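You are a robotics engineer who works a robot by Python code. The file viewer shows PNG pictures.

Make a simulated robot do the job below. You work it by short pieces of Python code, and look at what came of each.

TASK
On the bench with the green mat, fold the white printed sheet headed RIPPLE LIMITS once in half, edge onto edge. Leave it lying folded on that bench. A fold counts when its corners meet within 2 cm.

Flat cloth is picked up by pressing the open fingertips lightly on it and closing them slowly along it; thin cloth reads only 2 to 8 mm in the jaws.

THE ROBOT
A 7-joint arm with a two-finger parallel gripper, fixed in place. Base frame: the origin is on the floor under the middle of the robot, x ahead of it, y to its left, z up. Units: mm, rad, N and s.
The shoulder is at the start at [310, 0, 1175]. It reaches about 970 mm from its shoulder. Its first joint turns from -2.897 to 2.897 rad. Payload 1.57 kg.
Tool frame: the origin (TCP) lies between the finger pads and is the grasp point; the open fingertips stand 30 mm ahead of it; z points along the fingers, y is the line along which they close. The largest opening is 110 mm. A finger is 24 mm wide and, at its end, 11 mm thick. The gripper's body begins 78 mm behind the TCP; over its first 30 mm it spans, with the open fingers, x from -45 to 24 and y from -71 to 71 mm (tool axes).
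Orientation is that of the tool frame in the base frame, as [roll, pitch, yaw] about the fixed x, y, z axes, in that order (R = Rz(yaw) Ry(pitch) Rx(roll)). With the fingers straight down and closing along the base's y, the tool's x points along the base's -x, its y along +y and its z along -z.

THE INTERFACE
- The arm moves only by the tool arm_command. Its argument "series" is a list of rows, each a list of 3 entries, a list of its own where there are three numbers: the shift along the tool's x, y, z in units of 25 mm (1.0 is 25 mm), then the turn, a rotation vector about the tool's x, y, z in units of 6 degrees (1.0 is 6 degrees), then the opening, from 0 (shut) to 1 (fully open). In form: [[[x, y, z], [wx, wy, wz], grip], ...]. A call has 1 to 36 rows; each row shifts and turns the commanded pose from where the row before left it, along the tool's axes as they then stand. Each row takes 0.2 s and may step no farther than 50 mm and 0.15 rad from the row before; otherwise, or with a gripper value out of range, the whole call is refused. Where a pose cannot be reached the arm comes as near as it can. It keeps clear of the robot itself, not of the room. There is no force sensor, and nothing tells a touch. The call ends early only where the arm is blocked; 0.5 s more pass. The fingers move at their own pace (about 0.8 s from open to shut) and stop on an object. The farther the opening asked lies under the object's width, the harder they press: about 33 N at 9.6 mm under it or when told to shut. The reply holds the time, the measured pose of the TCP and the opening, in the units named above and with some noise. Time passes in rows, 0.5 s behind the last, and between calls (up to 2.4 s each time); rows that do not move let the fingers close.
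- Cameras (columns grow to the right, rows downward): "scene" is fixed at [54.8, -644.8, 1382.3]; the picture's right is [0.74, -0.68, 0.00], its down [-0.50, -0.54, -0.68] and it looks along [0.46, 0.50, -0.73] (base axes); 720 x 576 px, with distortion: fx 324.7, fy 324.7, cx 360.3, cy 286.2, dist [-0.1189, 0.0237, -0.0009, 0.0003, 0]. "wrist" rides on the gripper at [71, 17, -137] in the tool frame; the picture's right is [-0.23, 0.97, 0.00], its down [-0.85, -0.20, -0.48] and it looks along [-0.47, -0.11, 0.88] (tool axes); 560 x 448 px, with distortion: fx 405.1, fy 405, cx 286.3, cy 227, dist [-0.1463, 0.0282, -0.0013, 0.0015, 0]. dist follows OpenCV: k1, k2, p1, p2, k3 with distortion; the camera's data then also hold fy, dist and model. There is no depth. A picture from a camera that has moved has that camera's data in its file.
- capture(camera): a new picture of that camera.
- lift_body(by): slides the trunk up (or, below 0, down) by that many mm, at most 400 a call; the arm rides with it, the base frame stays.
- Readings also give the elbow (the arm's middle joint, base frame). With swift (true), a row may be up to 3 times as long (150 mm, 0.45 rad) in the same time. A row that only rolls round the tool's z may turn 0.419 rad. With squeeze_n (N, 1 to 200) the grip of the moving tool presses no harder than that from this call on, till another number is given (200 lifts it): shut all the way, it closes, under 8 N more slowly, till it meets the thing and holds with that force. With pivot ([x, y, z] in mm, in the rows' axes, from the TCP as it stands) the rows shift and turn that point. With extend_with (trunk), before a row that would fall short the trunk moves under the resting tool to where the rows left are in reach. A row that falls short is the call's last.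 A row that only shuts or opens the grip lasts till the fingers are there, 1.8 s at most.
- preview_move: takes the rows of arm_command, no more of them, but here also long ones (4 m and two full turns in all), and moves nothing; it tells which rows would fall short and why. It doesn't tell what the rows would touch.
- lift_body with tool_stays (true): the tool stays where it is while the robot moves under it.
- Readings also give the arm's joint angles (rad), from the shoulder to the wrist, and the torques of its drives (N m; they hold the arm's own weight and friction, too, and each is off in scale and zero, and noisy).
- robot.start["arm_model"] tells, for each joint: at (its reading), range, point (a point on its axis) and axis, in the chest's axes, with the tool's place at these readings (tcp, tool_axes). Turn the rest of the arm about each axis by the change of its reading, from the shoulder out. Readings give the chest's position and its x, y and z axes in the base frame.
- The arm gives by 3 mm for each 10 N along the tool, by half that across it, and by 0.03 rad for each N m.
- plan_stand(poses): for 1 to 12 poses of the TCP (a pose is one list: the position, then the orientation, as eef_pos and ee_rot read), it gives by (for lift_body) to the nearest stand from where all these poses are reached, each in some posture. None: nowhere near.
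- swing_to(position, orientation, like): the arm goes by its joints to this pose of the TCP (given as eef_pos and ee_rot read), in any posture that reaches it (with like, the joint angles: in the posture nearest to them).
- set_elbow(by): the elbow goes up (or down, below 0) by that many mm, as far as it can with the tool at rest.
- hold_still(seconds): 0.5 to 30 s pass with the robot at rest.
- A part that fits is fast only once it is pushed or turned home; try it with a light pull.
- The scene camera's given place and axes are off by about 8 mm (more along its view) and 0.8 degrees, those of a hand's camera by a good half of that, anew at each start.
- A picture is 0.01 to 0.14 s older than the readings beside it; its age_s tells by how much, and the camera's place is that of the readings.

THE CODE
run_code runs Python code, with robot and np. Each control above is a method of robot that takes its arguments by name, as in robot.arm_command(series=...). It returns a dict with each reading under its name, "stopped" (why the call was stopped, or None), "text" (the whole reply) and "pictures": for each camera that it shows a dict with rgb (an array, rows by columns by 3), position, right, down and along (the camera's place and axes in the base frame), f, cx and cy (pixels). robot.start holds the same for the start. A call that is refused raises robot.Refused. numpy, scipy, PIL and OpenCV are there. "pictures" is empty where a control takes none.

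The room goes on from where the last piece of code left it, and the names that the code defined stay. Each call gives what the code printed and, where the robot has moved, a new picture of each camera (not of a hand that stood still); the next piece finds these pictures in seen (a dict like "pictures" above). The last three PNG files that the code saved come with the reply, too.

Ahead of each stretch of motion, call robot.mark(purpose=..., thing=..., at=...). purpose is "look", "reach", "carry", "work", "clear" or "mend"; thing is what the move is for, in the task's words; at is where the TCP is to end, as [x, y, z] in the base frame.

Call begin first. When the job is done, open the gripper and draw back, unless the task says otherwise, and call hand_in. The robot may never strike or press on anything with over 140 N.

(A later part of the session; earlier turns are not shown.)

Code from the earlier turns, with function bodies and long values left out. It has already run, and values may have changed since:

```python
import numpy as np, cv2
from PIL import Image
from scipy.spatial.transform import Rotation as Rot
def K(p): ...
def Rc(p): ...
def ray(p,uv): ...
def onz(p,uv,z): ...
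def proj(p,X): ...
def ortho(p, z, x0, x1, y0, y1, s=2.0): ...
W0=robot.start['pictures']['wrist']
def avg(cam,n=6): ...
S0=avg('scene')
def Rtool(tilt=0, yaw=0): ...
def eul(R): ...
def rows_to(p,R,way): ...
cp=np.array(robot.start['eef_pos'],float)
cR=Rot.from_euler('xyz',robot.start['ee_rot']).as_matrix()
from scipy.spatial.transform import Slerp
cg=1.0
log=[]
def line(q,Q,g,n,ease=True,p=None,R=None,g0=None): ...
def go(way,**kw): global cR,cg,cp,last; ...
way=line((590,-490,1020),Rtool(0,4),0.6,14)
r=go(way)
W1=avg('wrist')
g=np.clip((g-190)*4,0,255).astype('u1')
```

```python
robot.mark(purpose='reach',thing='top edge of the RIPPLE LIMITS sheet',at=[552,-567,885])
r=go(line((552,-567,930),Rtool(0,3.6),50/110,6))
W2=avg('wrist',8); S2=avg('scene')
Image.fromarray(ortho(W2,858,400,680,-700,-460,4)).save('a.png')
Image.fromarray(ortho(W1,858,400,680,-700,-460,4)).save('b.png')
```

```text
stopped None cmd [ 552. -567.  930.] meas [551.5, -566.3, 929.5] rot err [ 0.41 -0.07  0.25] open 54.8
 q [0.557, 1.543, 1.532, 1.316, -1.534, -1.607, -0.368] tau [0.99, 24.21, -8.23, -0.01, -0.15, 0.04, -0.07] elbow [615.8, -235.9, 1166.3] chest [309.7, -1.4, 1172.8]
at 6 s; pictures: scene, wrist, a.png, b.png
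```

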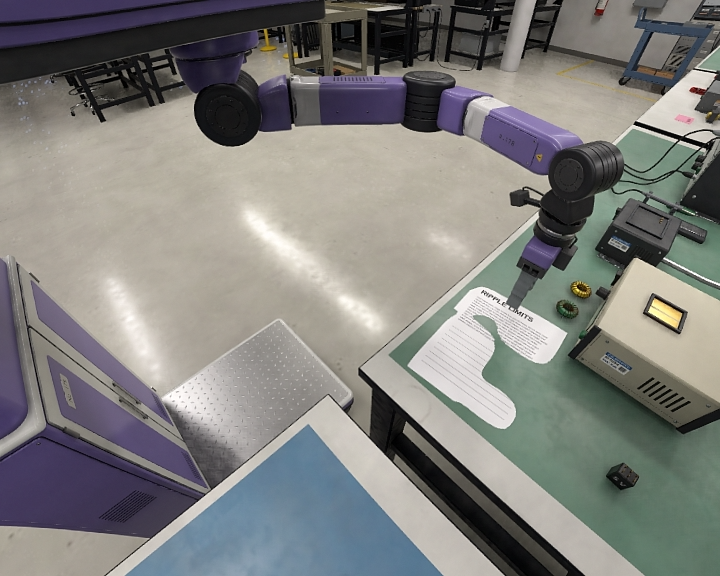

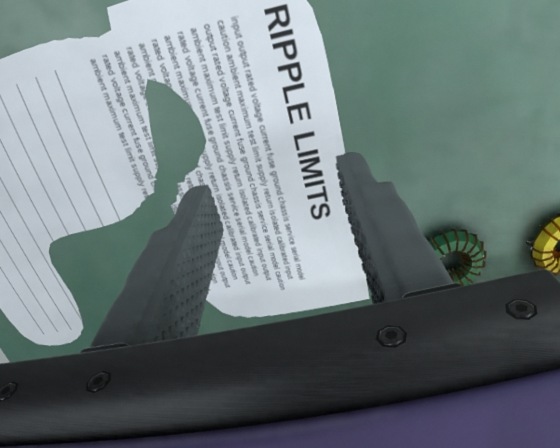

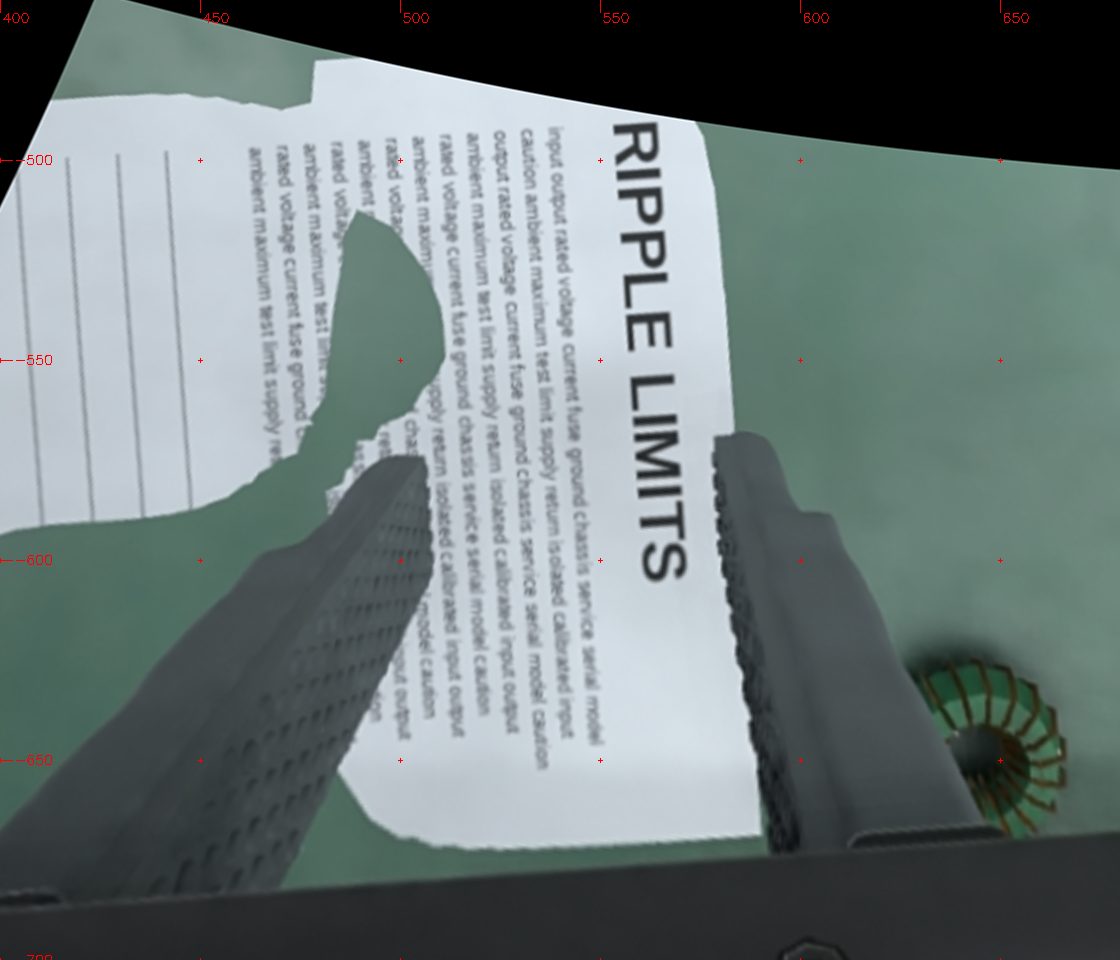

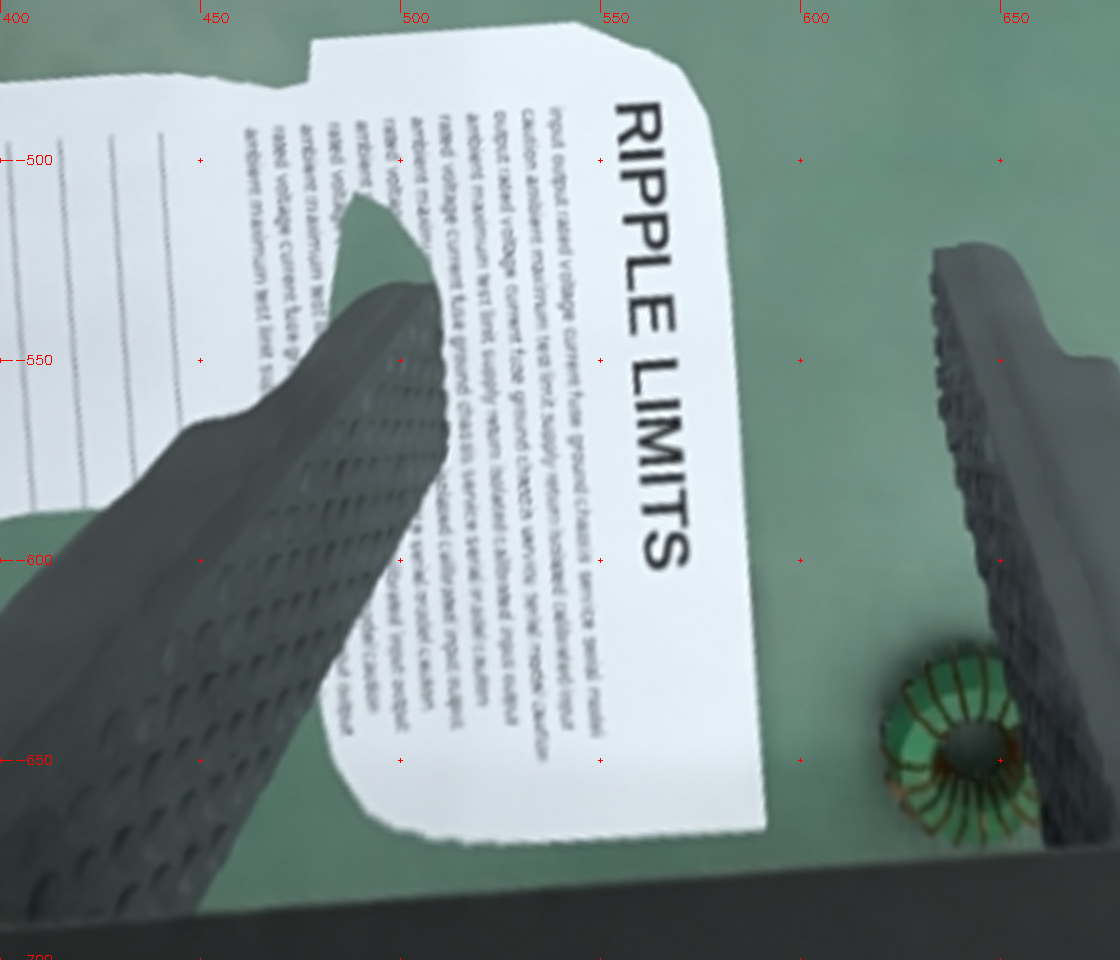

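```python
from scipy.optimize import least_squares
print(robot.capture(camera='wrist')['text'])
def gray(o): return cv2.cvtColor(o,cv2.COLOR_RGB2GRAY).astype('f4')
def ortho0(p,z,x0,x1,y0,y1,s):
    xs=np.arange(x0,x1,1/s); ys=np.arange(y1,y0,-1/s)
    X,Y=np.meshgrid(xs,ys); P=np.c_[X.ravel(),Y.ravel(),np.full(X.size,z)]
    c=(P-np.array(p['position']))@Rc(p)
    x=c[:,0]/c[:,2];y=c[:,1]/c[:,2];r2=x*x+y*y
    k1,k2,p1,p2,k3=p['dist']; f=1+k1*r2+k2*r2*r2
    u=(x*f+2*p1*x*y+p2*(r2+2*x*x))*p['f']+p['cx']; v=(y*f+p1*(r2+2*y*y)+2*p2*x*y)*p['fy']+p['cy']
    return cv2.remap(p['rgb'],u.reshape(X.shape).astype('f4'),v.reshape(X.shape).astype('f4'),cv2.INTER_CUBIC)
def match(pa,pb,pts,z=858,h=9,srch=14,s=4,blur=1.0):
    out=[]
    for (x,y) in pts:
        A=cv2.GaussianBlur(gray(ortho0(pa,z,x-h,x+h,y-h,y+h,s)),(0,0),blur)
        B=cv2.GaussianBlur(gray(ortho0(pb,z,x-h-srch,x+h+srch,y-h-srch,y+h+srch,s)),(0,0),blur)
        m=cv2.matchTemplate(B,A,cv2.TM_CCOEFF_NORMED); _,v,_,(i,j)=cv2.minMaxLoc(m)
        if 0<i<m.shape[1]-1 and 0<j<m.shape[0]-1:
            di=0.5*(m[j,i-1]-m[j,i+1])/(m[j,i-1]-2*m[j,i]+m[j,i+1]); dj=0.5*(m[j-1,i]-m[j+1,i])/(m[j-1,i]-2*m[j,i]+m[j+1,i])
            dx=(i+di)/s-srch; dy=-((j+dj)/s-srch)
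            out.append((proj(pa,[x,y,z])[0],proj(pb,[x+dx,y+dy,z])[0],v,(x,y,round(dx,2),round(dy,2))))
    return out
pts=[(560,-500),(560,-520),(562,-540),(563,-560),(565,-580),(566,-598),(540,-495),(525,-495),(508,-497),(465,-498),(440,-495),(427,-496),(492,-510),(478,-482),(545,-640),(530,-640),(515,-638),(500,-660),(535,-560),(530,-530),(540,-600),(468,-525),(650,-630),(628,-635)]
M12=match(W1,W2,pts,h=8,srch=8)
for m in M12: print(round(m[2],2),m[3])
pts=[(560,-495),(562,-540),(566,-598),(478,-475),(492,-512),(591,-664),(500,-660),(395,-592),(322,-592),(570,-478),(544,-468),(460,-495)]
M1S=match(W1,S0,pts,h=12,srch=18,blur=4)
print()
for m in M1S: print(round(m[2],2),m[3])
```

```text
taken
0.99 (560, -500, np.float32(-0.7), np.float32(-4.81))
0.99 (560, -520, np.float32(-0.73), np.float32(-4.45))
0.98 (562, -540, np.float32(-0.71), np.float32(-4.18))
0.98 (563, -560, np.float32(-0.67), np.float32(-3.67))
0.98 (565, -580, np.float32(-0.7), np.float32(-3.31))
0.98 (566, -598, np.float32(-0.59), np.float32(-2.87))
0.98 (540, -495, np.float32(-0.27), np.float32(-4.87))
0.96 (525, -495, np.float32(-0.02), np.float32(-4.88))
0.98 (508, -497, np.float32(0.28), np.float32(-4.79))
0.98 (465, -498, np.float32(1.0), np.float32(-4.72))
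0.95 (440, -495, np.float32(1.43), np.float32(-4.8))
0.94 (427, -496, np.float32(1.65), np.float32(-4.78))
0.99 (492, -510, np.float32(0.54), np.float32(-4.61))
1.0 (478, -482, np.float32(0.74), np.float32(-5.14))
0.97 (545, -640, np.float32(-0.2), np.float32(-2.11))
0.96 (530, -640, np.float32(0.05), np.float32(-2.16))
0.97 (515, -638, np.float32(0.32), np.float32(-2.23))
0.99 (500, -660, np.float32(0.71), np.float32(-1.8))
0.95 (535, -560, np.float32(-0.2), np.float32(-3.72))
0.97 (530, -530, np.float32(-0.08), np.float32(-4.22))
0.96 (540, -600, np.float32(-0.13), np.float32(-2.88))
0.98 (468, -525, np.float32(1.0), np.float32(-4.27))
0.45 (650, -630, np.float32(-4.63), np.float32(-2.67))
0.53 (628, -635, np.float32(5.01), np.float32(2.29))

0.94 (560, -495, np.float32(10.04), np.float32(5.16))
0.95 (562, -540, np.float32(10.5), np.float32(3.66))
0.96 (566, -598, np.float32(12.37), np.float32(2.24))
0.99 (478, -475, np.float32(6.17), np.float32(4.26))
0.99 (492, -512, np.float32(7.16), np.float32(3.38))
1.0 (591, -664, np.float32(13.09), np.float32(-0.53))
1.0 (500, -660, np.float32(8.4), np.float32(-1.26))
1.0 (395, -592, np.float32(4.8), np.float32(-0.08))
1.0 (322, -592, np.float32(3.06), np.float32(-0.71))
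0.99 (570, -478, np.float32(10.8), np.float32(5.74))
1.0 (544, -468, np.float32(9.36), np.float32(5.96))
0.98 (460, -495, np.float32(6.07), np.float32(3.36))
at 6 s; pictures: none, as the robot has not moved
```

```python
def fixw(p,e):
    q=dict(p); R=Rc(p); R2=R@Rot.from_rotvec(np.radians(e[3:6])).as_matrix()
    q['position']=np.array(p['position'])+R@e[:3]; q['right'],q['down'],q['along']=R2.T
    return q
m12=[m for m in M12 if m[2]>0.9]; m1s=[m for m in M1S if m[2]>0.9]
a1=np.array([m[0] for m in m12]); a2=np.array([m[1] for m in m12]); b1=np.array([m[0] for m in m1s]); b2=np.array([m[1] for m in m1s])
def res(x):
    z=x[0]; ew=x[1:7]; es=x[7:13]; e2=x[13:19]
    w1=fixw(W1,ew); w2=fixw(fixw(W2,ew),e2); s=fixw(S0,es); w0=fixw(W0,ew)
    r=[((onz(w1,a1,z)-onz(w2,a2,z))[:,:2]/0.15).ravel(),((onz(w1,b1,z)-onz(s,b2,z))[:,:2]/0.6).ravel()]
    # mat's front edge seen in W0, W1 and the scene is one line
    E1=onz(w1,proj(W1,[[380,-450.6,858],[740,-451.6,858]]),z); E0=onz(w0,[(0,224.5),(46,299.5)],z); ES=onz(s,[(389,355),(554,204)],z)
    f=lambda P:P[:,1]-(E1[0,1]+(P[:,0]-E1[0,0])*(E1[1,1]-E1[0,1])/(E1[1,0]-E1[0,0]))
    r+= [f(E0)/1.5,f(ES)/2.5]
    r+=[ew[:3]/3,ew[3:]/0.3,es[:3]/6,es[3:]/0.5,e2[:3]/0.4,e2[3:]/0.08]
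    return np.concatenate(r)
x0=np.zeros(19);x0[0]=858
f=least_squares(res,x0); X=f.x
C=np.linalg.inv(f.jac.T@f.jac)
print(X.round(2),np.sqrt(np.diag(C)).round(2),f.cost,len(f.fun))
EW=X[1:7]; ES=X[7:13]; ZT=X[0]
# fingertips check
for W,op in ((W0,110),(W1,66),(W2,54.8)):
    pass
Rm=Rot.from_euler('xyz',last['ee_rot']).as_matrix(); pm=np.array(last['eef_pos'])
im=np.array(Image.fromarray(W2['rgb']).resize((1680,1344),Image.BICUBIC))
for cam,col in ((W2,(255,0,0)),(fixw(W2,EW),(0,0,255))):
  for sy in (-1,1):
    P=[pm+Rm@np.array([xx,sy*yy,30]) for xx in (-12,12) for yy in (25,36)]
    for u in proj(cam,P): cv2.drawMarker(im,tuple(((u+0.5)*3-0.5).astype(int).tolist()),col,cv2.MARKER_CROSS,9,1)
Image.fromarray(im[350:1000,400:1300]).save('a.png')
```

```text
[ 8.4253e+02  3.9100e+00 -4.1000e-01  6.9000e-01 -1.5000e-01  5.8000e-01
 -7.0000e-02  1.2000e-01  5.3800e+00 -7.7200e+00 -8.4000e-01 -6.0000e-02
  6.5000e-01 -1.4000e-01 -6.4000e-01 -1.8000e-01  0.0000e+00 -1.0000e-02
  1.0000e-01] [2.93 1.92 2.44 2.65 0.15 0.13 0.19 2.64 3.58 3.65 0.2  0.2  0.2  0.32
 0.32 0.38 0.05 0.06 0.03] 15.80435736311425 90
at 6 s; pictures: a.png
```

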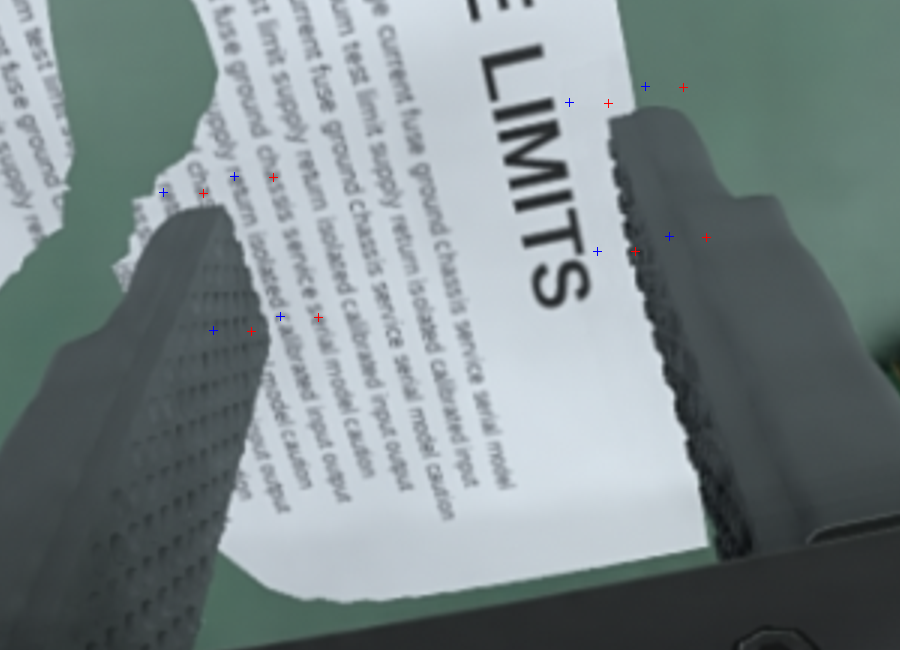

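```python
def crop(p,u,v,h=25,s=8):
    im=np.array(Image.fromarray(p['rgb'][v-h:v+h,u-h:u+h]).resize((2*h*s,2*h*s),Image.BICUBIC))
    im=np.clip(im.astype(float)*1.4,0,255).astype('u1')
    for k in range(0,2*h,5):
        cv2.line(im,(k*s+s//2,0),(k*s+s//2,8),(255,0,0),1); cv2.line(im,(0,k*s+s//2),(8,k*s+s//2),(255,0,0),1)
        if k%10==0:
            cv2.putText(im,str(u-h+k),(k*s,20),0,0.4,(255,0,0),1); cv2.putText(im,str(v-h+k),(10,k*s+8),0,0.4,(255,0,0),1)
    return im
top=np.hstack([crop(W0,150,215),crop(W1,195,205),crop(W2,205,205)]); bot=np.hstack([crop(W0,410,160),crop(W1,360,165),crop(W2,345,170)])
Image.fromarray(np.vstack([top,bot])).save('a.png')
print(robot.capture(camera='wrist').keys())
```

```text
dict_keys(['stopped', 'text', 'taken', 'pictures'])
at 6 s; pictures: a.png
```

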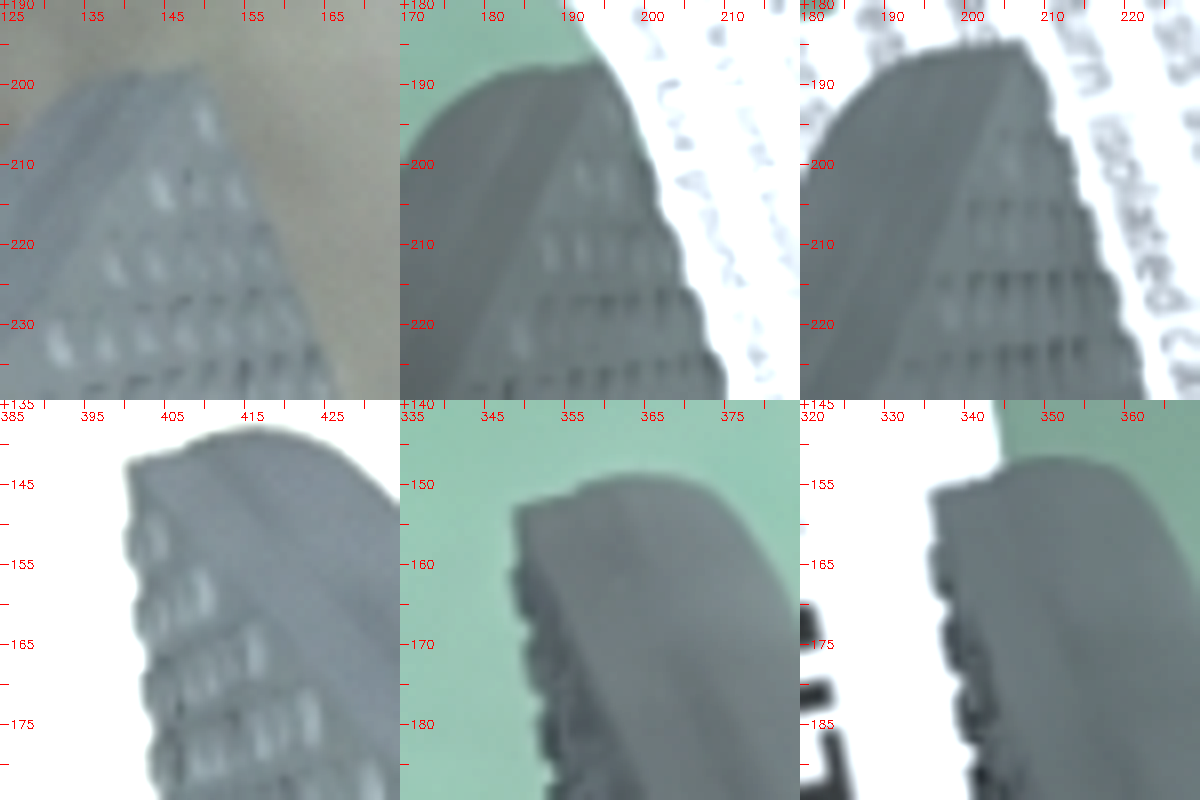

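```python
tipsuv=np.array([(149.5,197.8),(400.3,142.3),(194.5,187),(348.6,153),(207.3,184.8),(335.8,156)])
ys=np.array([-55,55,-33,33,-27.4,27.4])
# nominal camera in the tool frame
Wt=dict(W2); Wt['position']=Rm.T@(W2['position']-pm)
for k in ('right','down','along'): Wt[k]=Rm.T@W2[k]
print(Wt['position'],Wt['right'],Wt['along'])
def res2(x):
    r=res(x[:19]); xc,zc,dl=x[19:22]
    P=np.c_[np.full(6,xc),ys+np.sign(ys)*dl,np.full(6,zc)]
    return np.r_[r,((proj(fixw(Wt,x[1:7]),P)-tipsuv)/0.6).ravel(),(xc-10.5)/2,(zc-29.5)/0.8,dl/1.0]
f=least_squares(res2,np.r_[X[:19],10,30,0]); X=f.x
C=np.linalg.inv(f.jac.T@f.jac); np.set_printoptions(suppress=True)
print(X.round(2),np.sqrt(np.diag(C)).round(2),f.cost,f.fun[-15:].round(1))
EW=X[1:7]; ES=X[7:13]; ZT=X[0]
Image.fromarray(ortho(fixw(W1,EW),ZT,250,700,-730,-420,2.5)).save('a.png')
Image.fromarray(ortho(fixw(S0,ES),ZT,250,700,-730,-420,2.5)).save('b.png')
Image.fromarray(ortho(fixw(W2,EW),ZT,250,700,-730,-420,2.5)).save('c.png')
```

```text
[  69.32890916   16.44652285 -137.49205155] [-2.25625418e-01  9.74248984e-01 -3.27771001e-04] [-0.46586593 -0.10760934  0.87829022]
[840.17   2.62  -1.29   3.12  -0.17   0.56   0.09  -1.28   6.23  -5.98
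  -0.89   0.     0.81  -0.22  -0.67  -0.27   0.01  -0.02   0.1    9.3
  29.29   1.09] [1.7  0.53 1.16 1.41 0.14 0.12 0.11 2.28 3.01 2.95 0.19 0.19 0.15 0.29
 0.31 0.36 0.05 0.05 0.03 1.14 0.77 0.31] 18.59929604999244 [-0.5 -0.1 -0.4  0.3  0.8  0.2  0.3  0.3 -0.4 -0.7 -0.1 -0.  -0.6 -0.3
  1.1]
at 6 s; pictures: a.png, b.png, c.png
```

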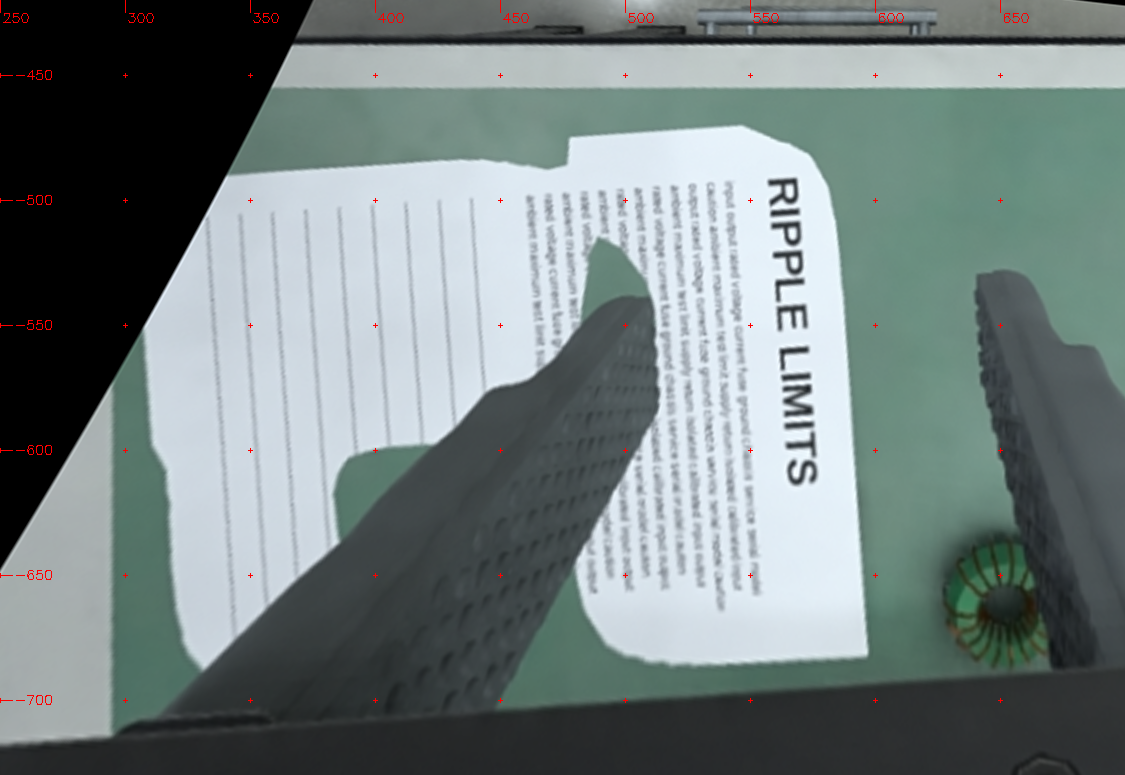

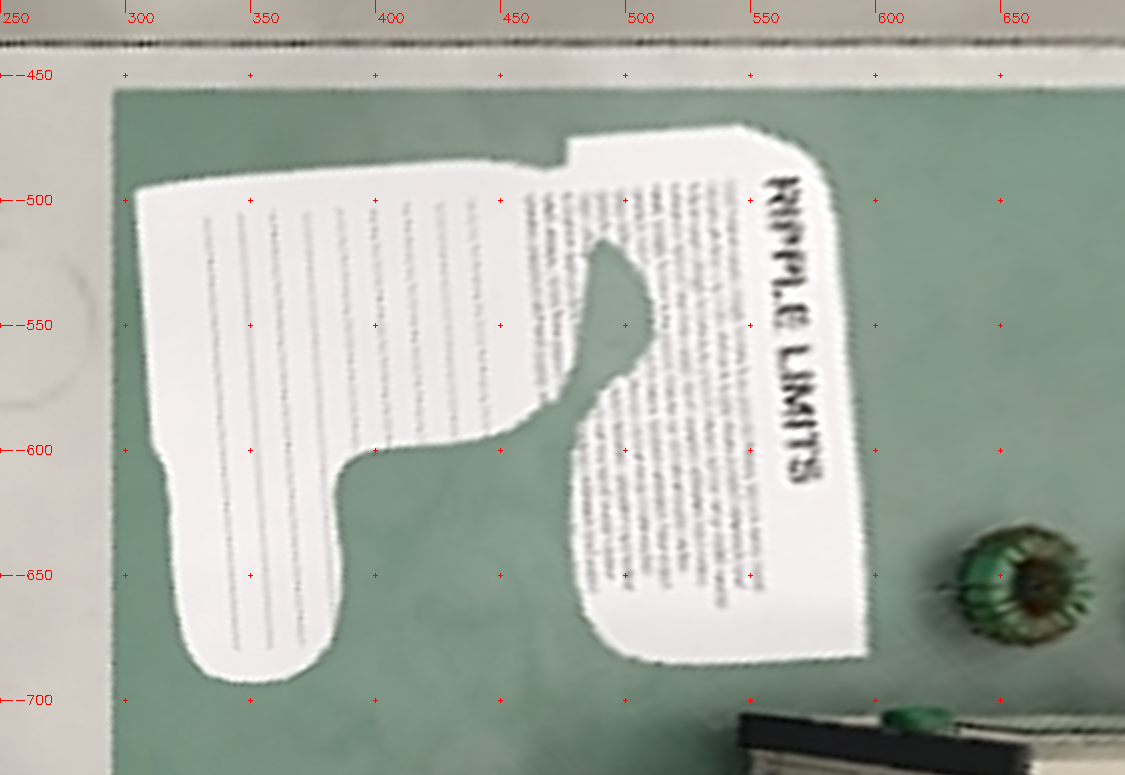

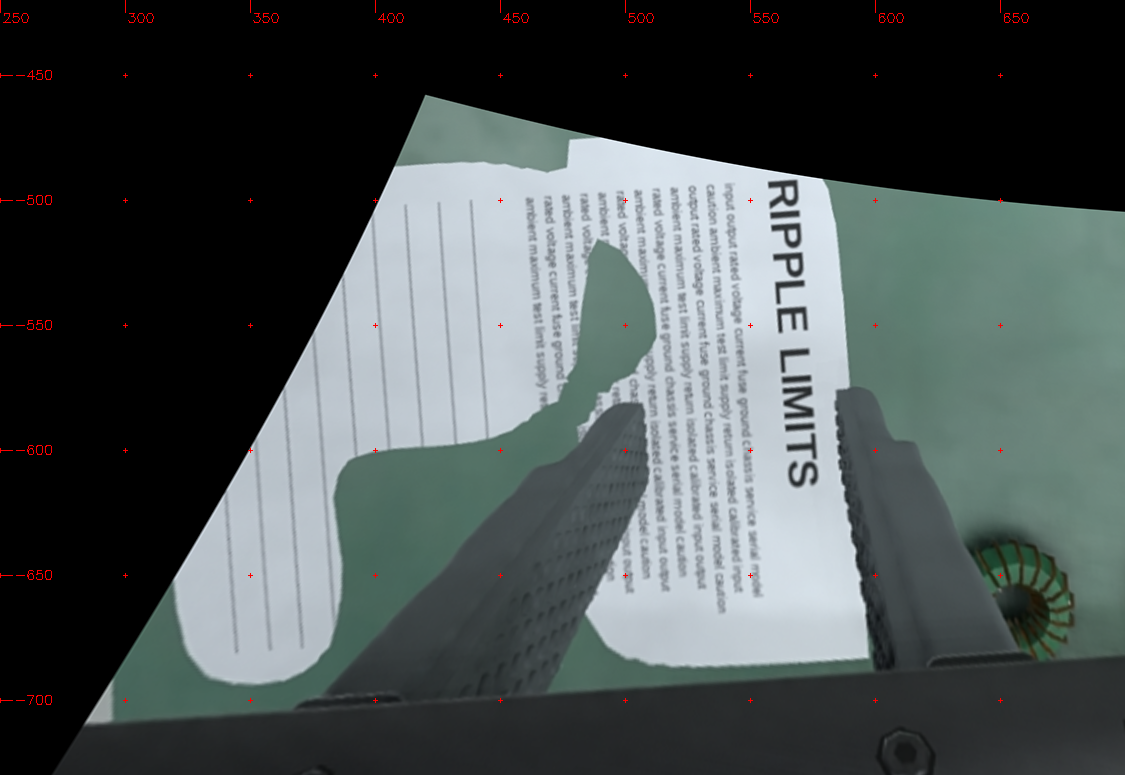

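```python
YAW=3.6
U=np.array([np.cos(np.radians(YAW)),np.sin(np.radians(YAW)),0]); Z=np.array([0,0,1.])
ctr=np.array([450.5,-584.0,0])
way=[(ctr+869.5*Z,Rtool(0,YAW),.76),(ctr+975*Z,Rtool(0,YAW),0),(ctr+30*U+985*Z,Rtool(25,YAW),0),(ctr-100*U+885*Z,Rtool(48,YAW),0),(ctr-160*U+950*Z,Rtool(48,YAW),0.3)]
print(robot.preview_move(series=rows_to(cp,cR,way))['text'])
def bez(P,ts):
    P=[np.array(p,float) for p in P]; out=[]
    for t in ts:
        Q=P
        while len(Q)>1: Q=[a+(b-a)*t for a,b in zip(Q,Q[1:])]
        out.append(Q[0])
    return out
g=84/110
pts=bez([cp,ctr+915*Z+10*U,ctr+900*Z,ctr+876*Z],[.06,.17,.32,.5,.7,.87,1.0])+[ctr+872.5*Z,ctr+870.5*Z,ctr+869.5*Z]
robot.mark(purpose='reach',thing='centre line of the RIPPLE LIMITS sheet',at=(ctr+869.5*Z).tolist())
r=go([(p,Rtool(0,YAW),g) for p in pts])
W3=avg('wrist',6)
Image.fromarray(ortho(fixw(W3,EW),ZT,330,600,-720,-500,4)).save('a.png')
```

```text
every row is in reach
stopped None cmd [ 450.5 -584.   869.5] meas [450.1, -584.8, 871.2] rot err [ 0.08 -0.32  0.25] open 83.7
 q [0.688, 1.463, 1.588, 1.388, -1.464, -1.536, -0.574] tau [1.1, 20.83, -6.97, 0.16, -0.1, 0.31, -0.06] elbow [579.8, -266.9, 1131.3] chest [309.8, -0.9, 1172.6]
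at 8 s; pictures: scene, wrist, a.png
```

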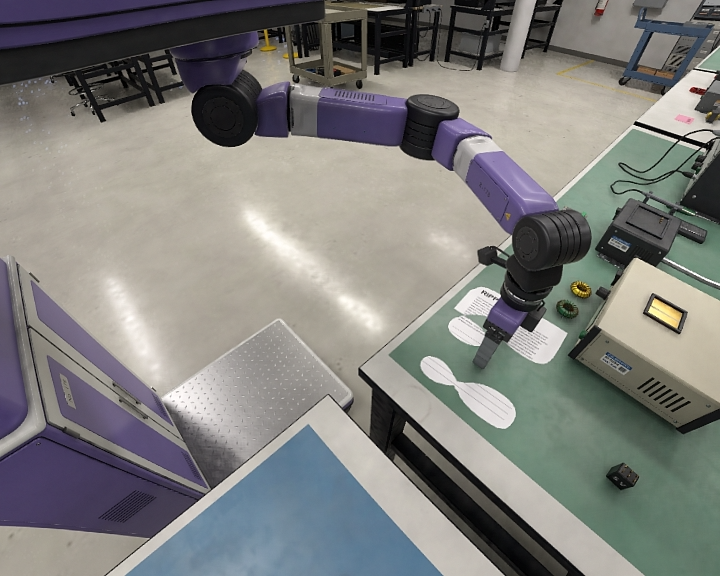

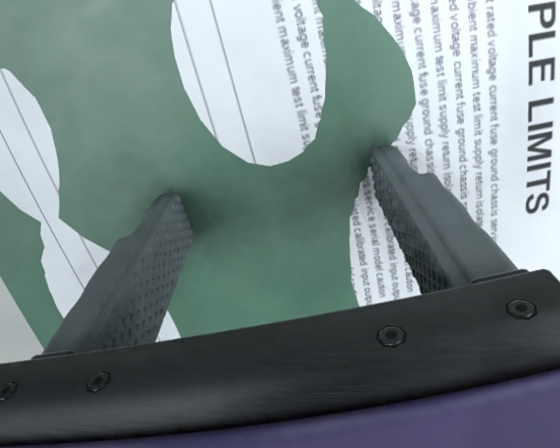

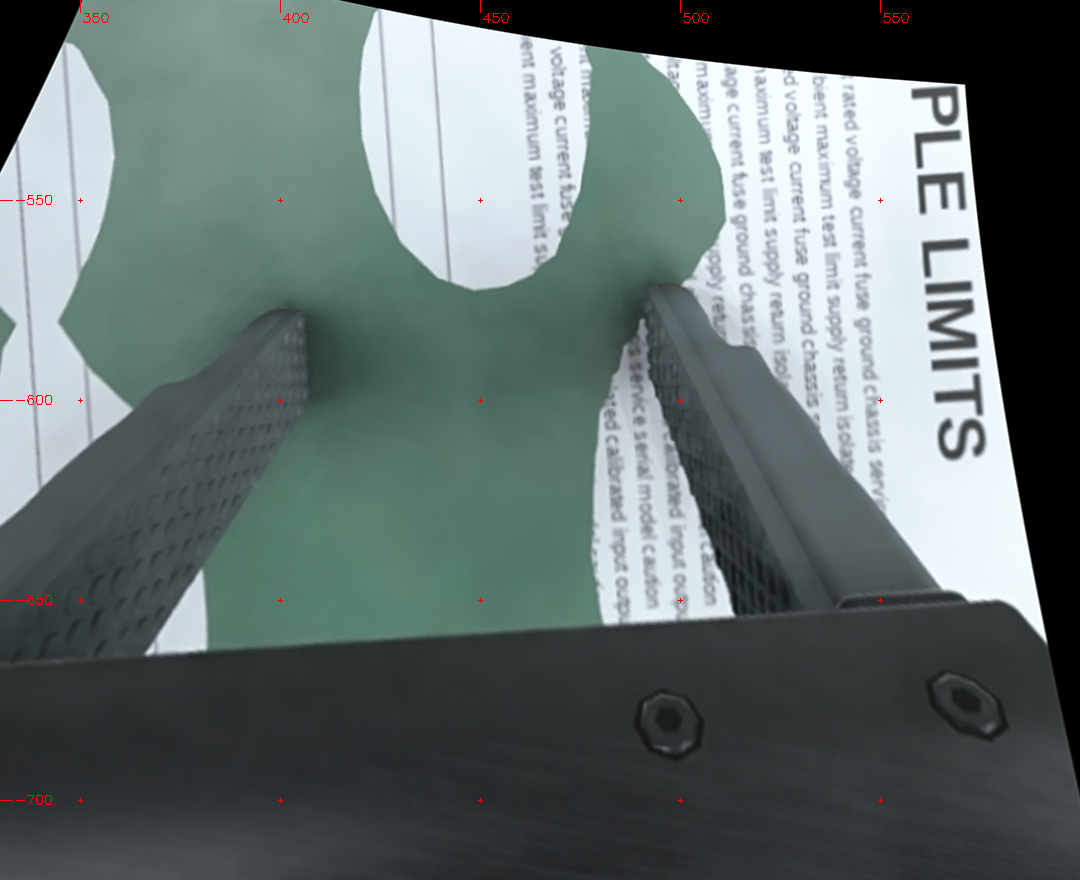

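```python
Wn=dict(Wt); Wn['position']=np.array([71,17,-137.]); 
def toolpose(W):
    R=Rc(W)@Rc(Wt).T; return np.array(W['position'])-R@Wt['position'],R
for W in (W1,W2,W3):
    p,R=toolpose(W); print(p.round(1),R[:,1].round(4),R[:,2].round(4))
print([ (l['eef_pos'],l['ee_rot']) for l in log])
for i in range(4):
    q=robot.capture(camera='wrist')['pictures']['wrist']; print(q['position'],q['right'],q['along'])
M=match(fixw(W2,EW),fixw(W3,EW),[(565,-540),(568,-560),(570,-580),(572,-605),(465,-535),(440,-540),(530,-550),(535,-570)],z=ZT,h=7,srch=6)
for m in M: print(round(m[2],2),m[3])
```

```text
[ 589.9 -488.  1019.5] [ 0.9977  0.0681 -0.0018] [-0.0018 -0.0012 -1.    ]
[ 551.5 -566.3  929.5] [0.9977 0.0671 0.0016] [ 0.0011  0.0071 -1.    ]
[ 448.8 -583.6  869.9] [0.9978 0.0662 0.0022] [ 0.0022  0.001  -1.    ]
[([588.6, -489.4, 1020.2], [3.141, -0.001, 1.642]), ([551.5, -566.3, 929.5], [3.14, -0.007, 1.638]), ([450.1, -584.8, 871.2], [3.136, -0.001, 1.638])]
[ 460.3 -513.5 1007.5] [ 0.9871 -0.1606  0.0023] [-0.0746 -0.471  -0.8789]
[ 460.3 -513.5 1007.5] [ 0.9871 -0.1606  0.0023] [-0.0746 -0.471  -0.8789]
[ 460.3 -513.5 1007.5] [ 0.9871 -0.1606  0.0023] [-0.0746 -0.471  -0.8789]
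[ 460.3 -513.5 1007.5] [ 0.9871 -0.1606  0.0023] [-0.0746 -0.471  -0.8789]
0.99 (565, -540, np.float32(-1.41), np.float32(-0.5))
0.99 (568, -560, np.float32(-1.42), np.float32(-0.39))
0.99 (570, -580, np.float32(-1.28), np.float32(-0.27))
0.99 (572, -605, np.float32(-0.81), np.float32(-0.21))
0.98 (465, -535, np.float32(-0.9), np.float32(-0.49))
0.98 (440, -540, np.float32(-0.75), np.float32(1.09))
0.98 (530, -550, np.float32(-1.26), np.float32(-0.42))
0.99 (535, -570, np.float32(-1.24), np.float32(-0.33))
at 8 s; pictures: none, as the robot has not moved
```

```python
robot.mark(purpose='work',thing='pinch the centre line of the RIPPLE LIMITS sheet',at=(ctr+868.3*Z).tolist())
r=go([(ctr+0.7*U+868.3*Z,Rtool(-0.3,YAW),g)])
W4=avg('wrist',4); print(toolpose(W4))
Image.fromarray(ortho(fixw(W4,EW),ZT,330,600,-720,-500,4)).save('a.png')
```

```text
stopped None cmd [ 451.2 -584.   868.3] meas [450.3, -584.2, 870.8] rot err [ 0.07 -0.2   0.25] open 83.8
 q [0.684, 1.461, 1.587, 1.386, -1.466, -1.534, -0.569] tau [0.2, 19.59, -5.87, 0.39, -0.24, 0.15, -0.03] elbow [580.8, -265.8, 1133.5] chest [309.7, -0.8, 1172.6]
(array([ 449.85485243, -582.81130129,  869.74206331]), array([[-0.06494501,  0.99788881, -0.0002612 ],
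       [ 0.99788875,  0.06494489, -0.00044108],
       [-0.00042318, -0.0002893 , -0.99999987]]))
at 8 s; pictures: scene, wrist, a.png
```

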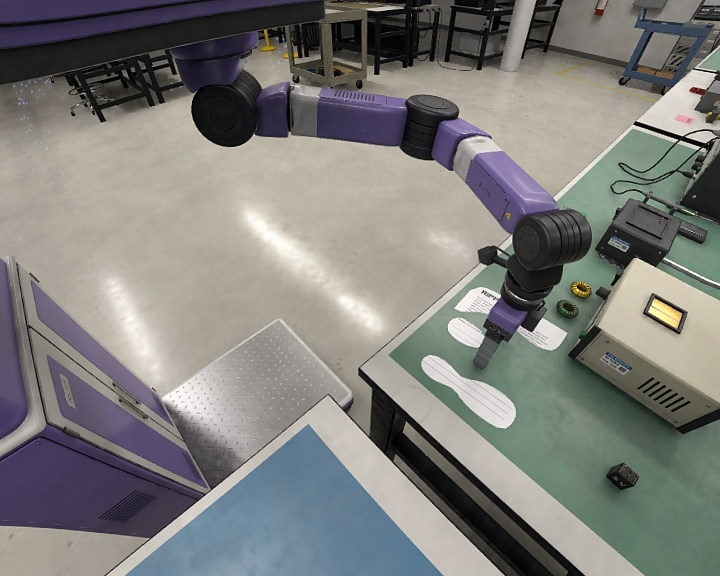

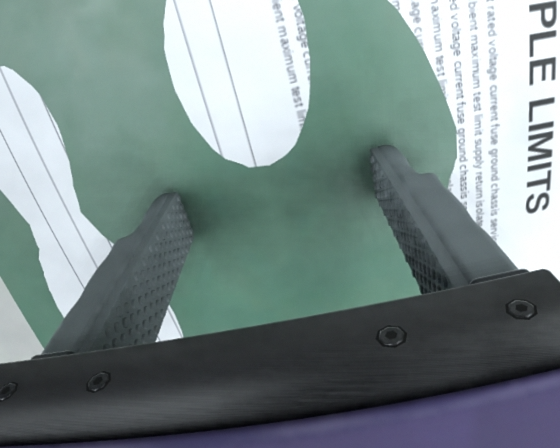

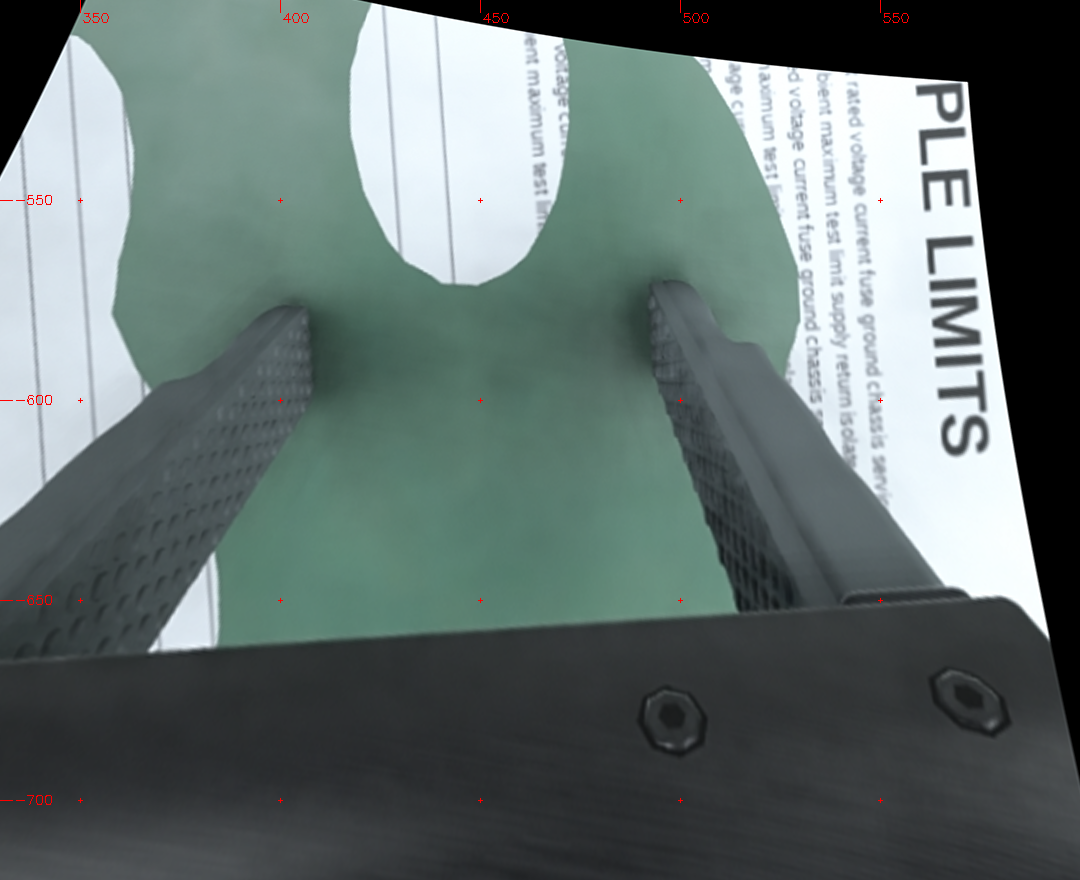

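```python
r=go([(cp,cR,o/110) for o in np.arange(80,51,-4)])
def big(p,box,s): 
    x0,y0,x1,y1=box; return Image.fromarray(p['rgb'][y0:y1,x0:x1]).resize(((x1-x0)*s,(y1-y0)*s),Image.BICUBIC)
S=avg('scene',4); big(S,(380,240,620,450),5).save('a.png')
```

```text
stopped None cmd [ 451.2 -584.   868.3] meas [450.5, -584.3, 870.8] rot err [ 0.02 -0.28  0.08] open 50.9
 q [0.686, 1.457, 1.597, 1.382, -1.463, -1.524, -0.564] tau [0.86, 20.07, -5.65, 0.18, -0.09, 0.36, -0.02] elbow [577.2, -270.8, 1136.2] chest [310.9, -0.5, 1178.6]
at 21 s; pictures: scene, wrist, a.png
```

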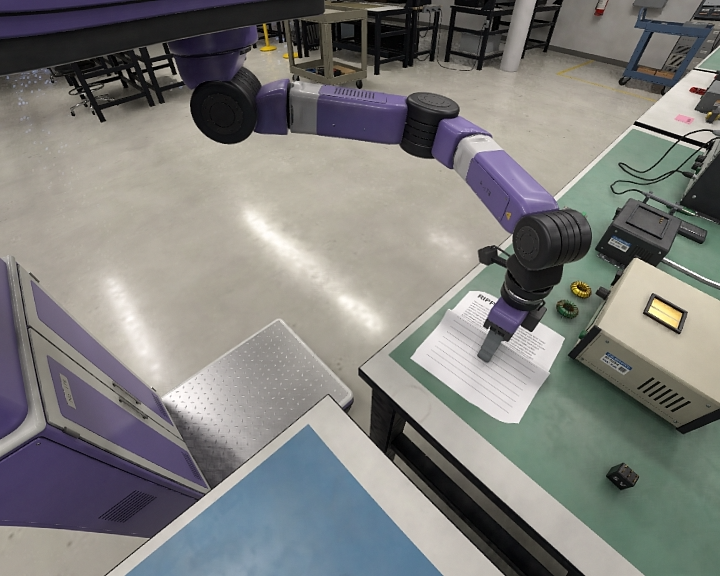

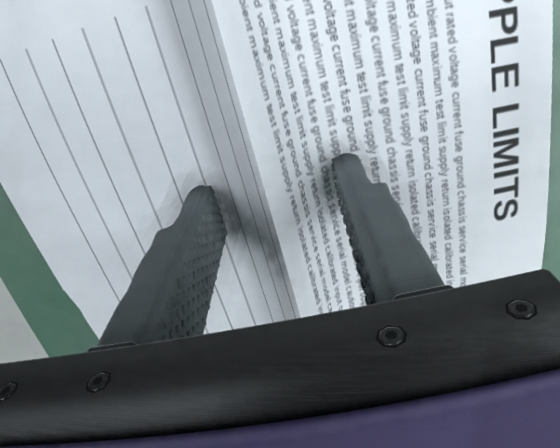

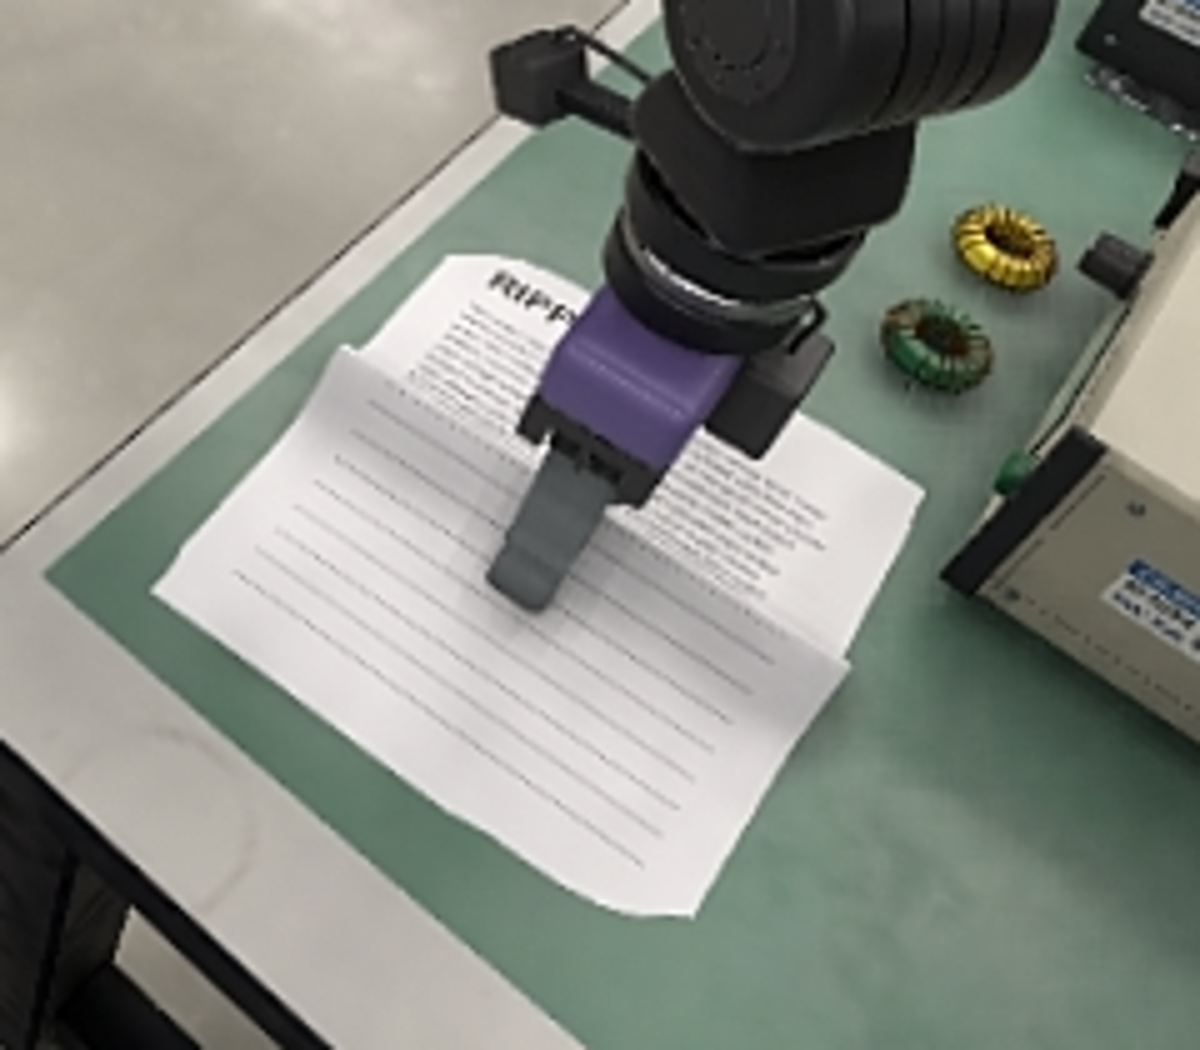

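```python
os_=list(np.arange(46,0,-5))+[0]
p0=cp.copy()
way=[(p0+Z*0.08*(i+1),Rtool(-0.3,YAW),max(o,0)/110) for i,o in enumerate(os_)]
way[-2]=(way[-2][0],way[-2][1],0.0)
way.append((way[-1][0],way[-1][1],0.0))
r=go(way)
S=avg('scene',4); big(S,(380,240,620,450),5).save('a.png')
```

```text
stopped None cmd [ 451.2 -584.   869.2] meas [450.8, -584.2, 870.8] rot err [-0.04 -0.27  0.19] open 2.0
 q [0.684, 1.456, 1.595, 1.382, -1.461, -1.524, -0.565] tau [0.85, 20.07, -5.77, 0.38, -0.03, 0.39, -0.03] elbow [580.7, -266.9, 1134.5] chest [310.9, -0.5, 1178.6]
at 40 s; pictures: scene, wrist, a.png
```

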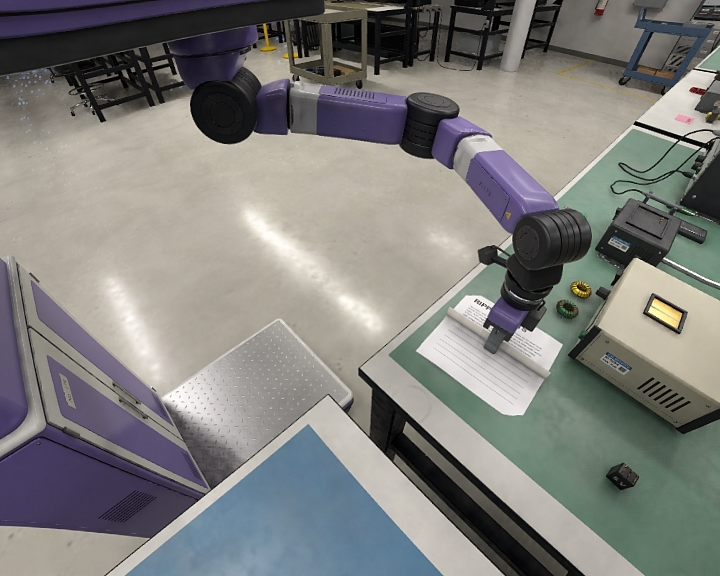

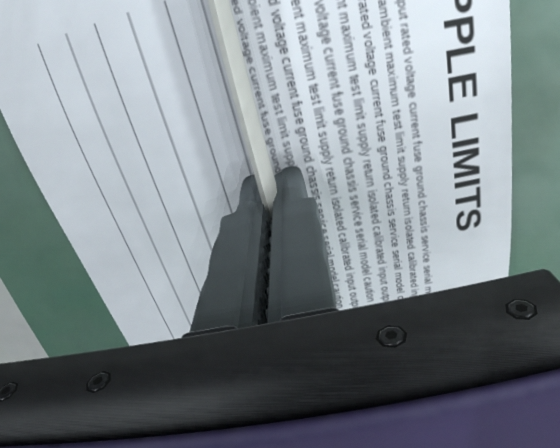

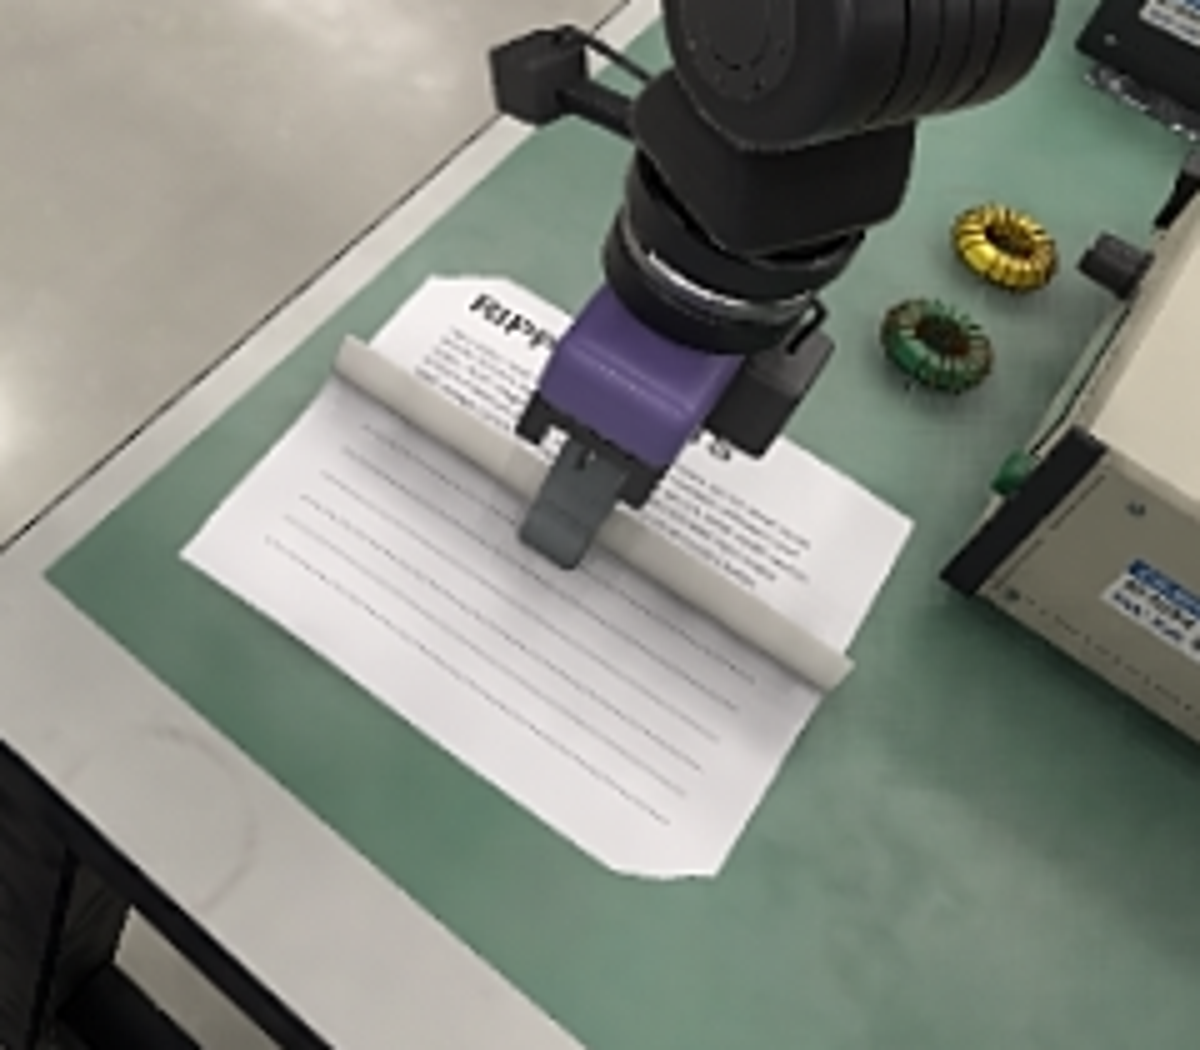

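```python
W5=avg('wrist',4)
Image.fromarray(ortho(fixw(S,ES),ZT,280,620,-730,-440,3.2)).save('a.png')
Image.fromarray(ortho(fixw(W5,EW),ZT,280,620,-730,-440,3.2)).save('b.png')
big(W5,(160,0,380,260),4).save('c.png')
```

```text
at 40 s; pictures: a.png, b.png, c.png
```

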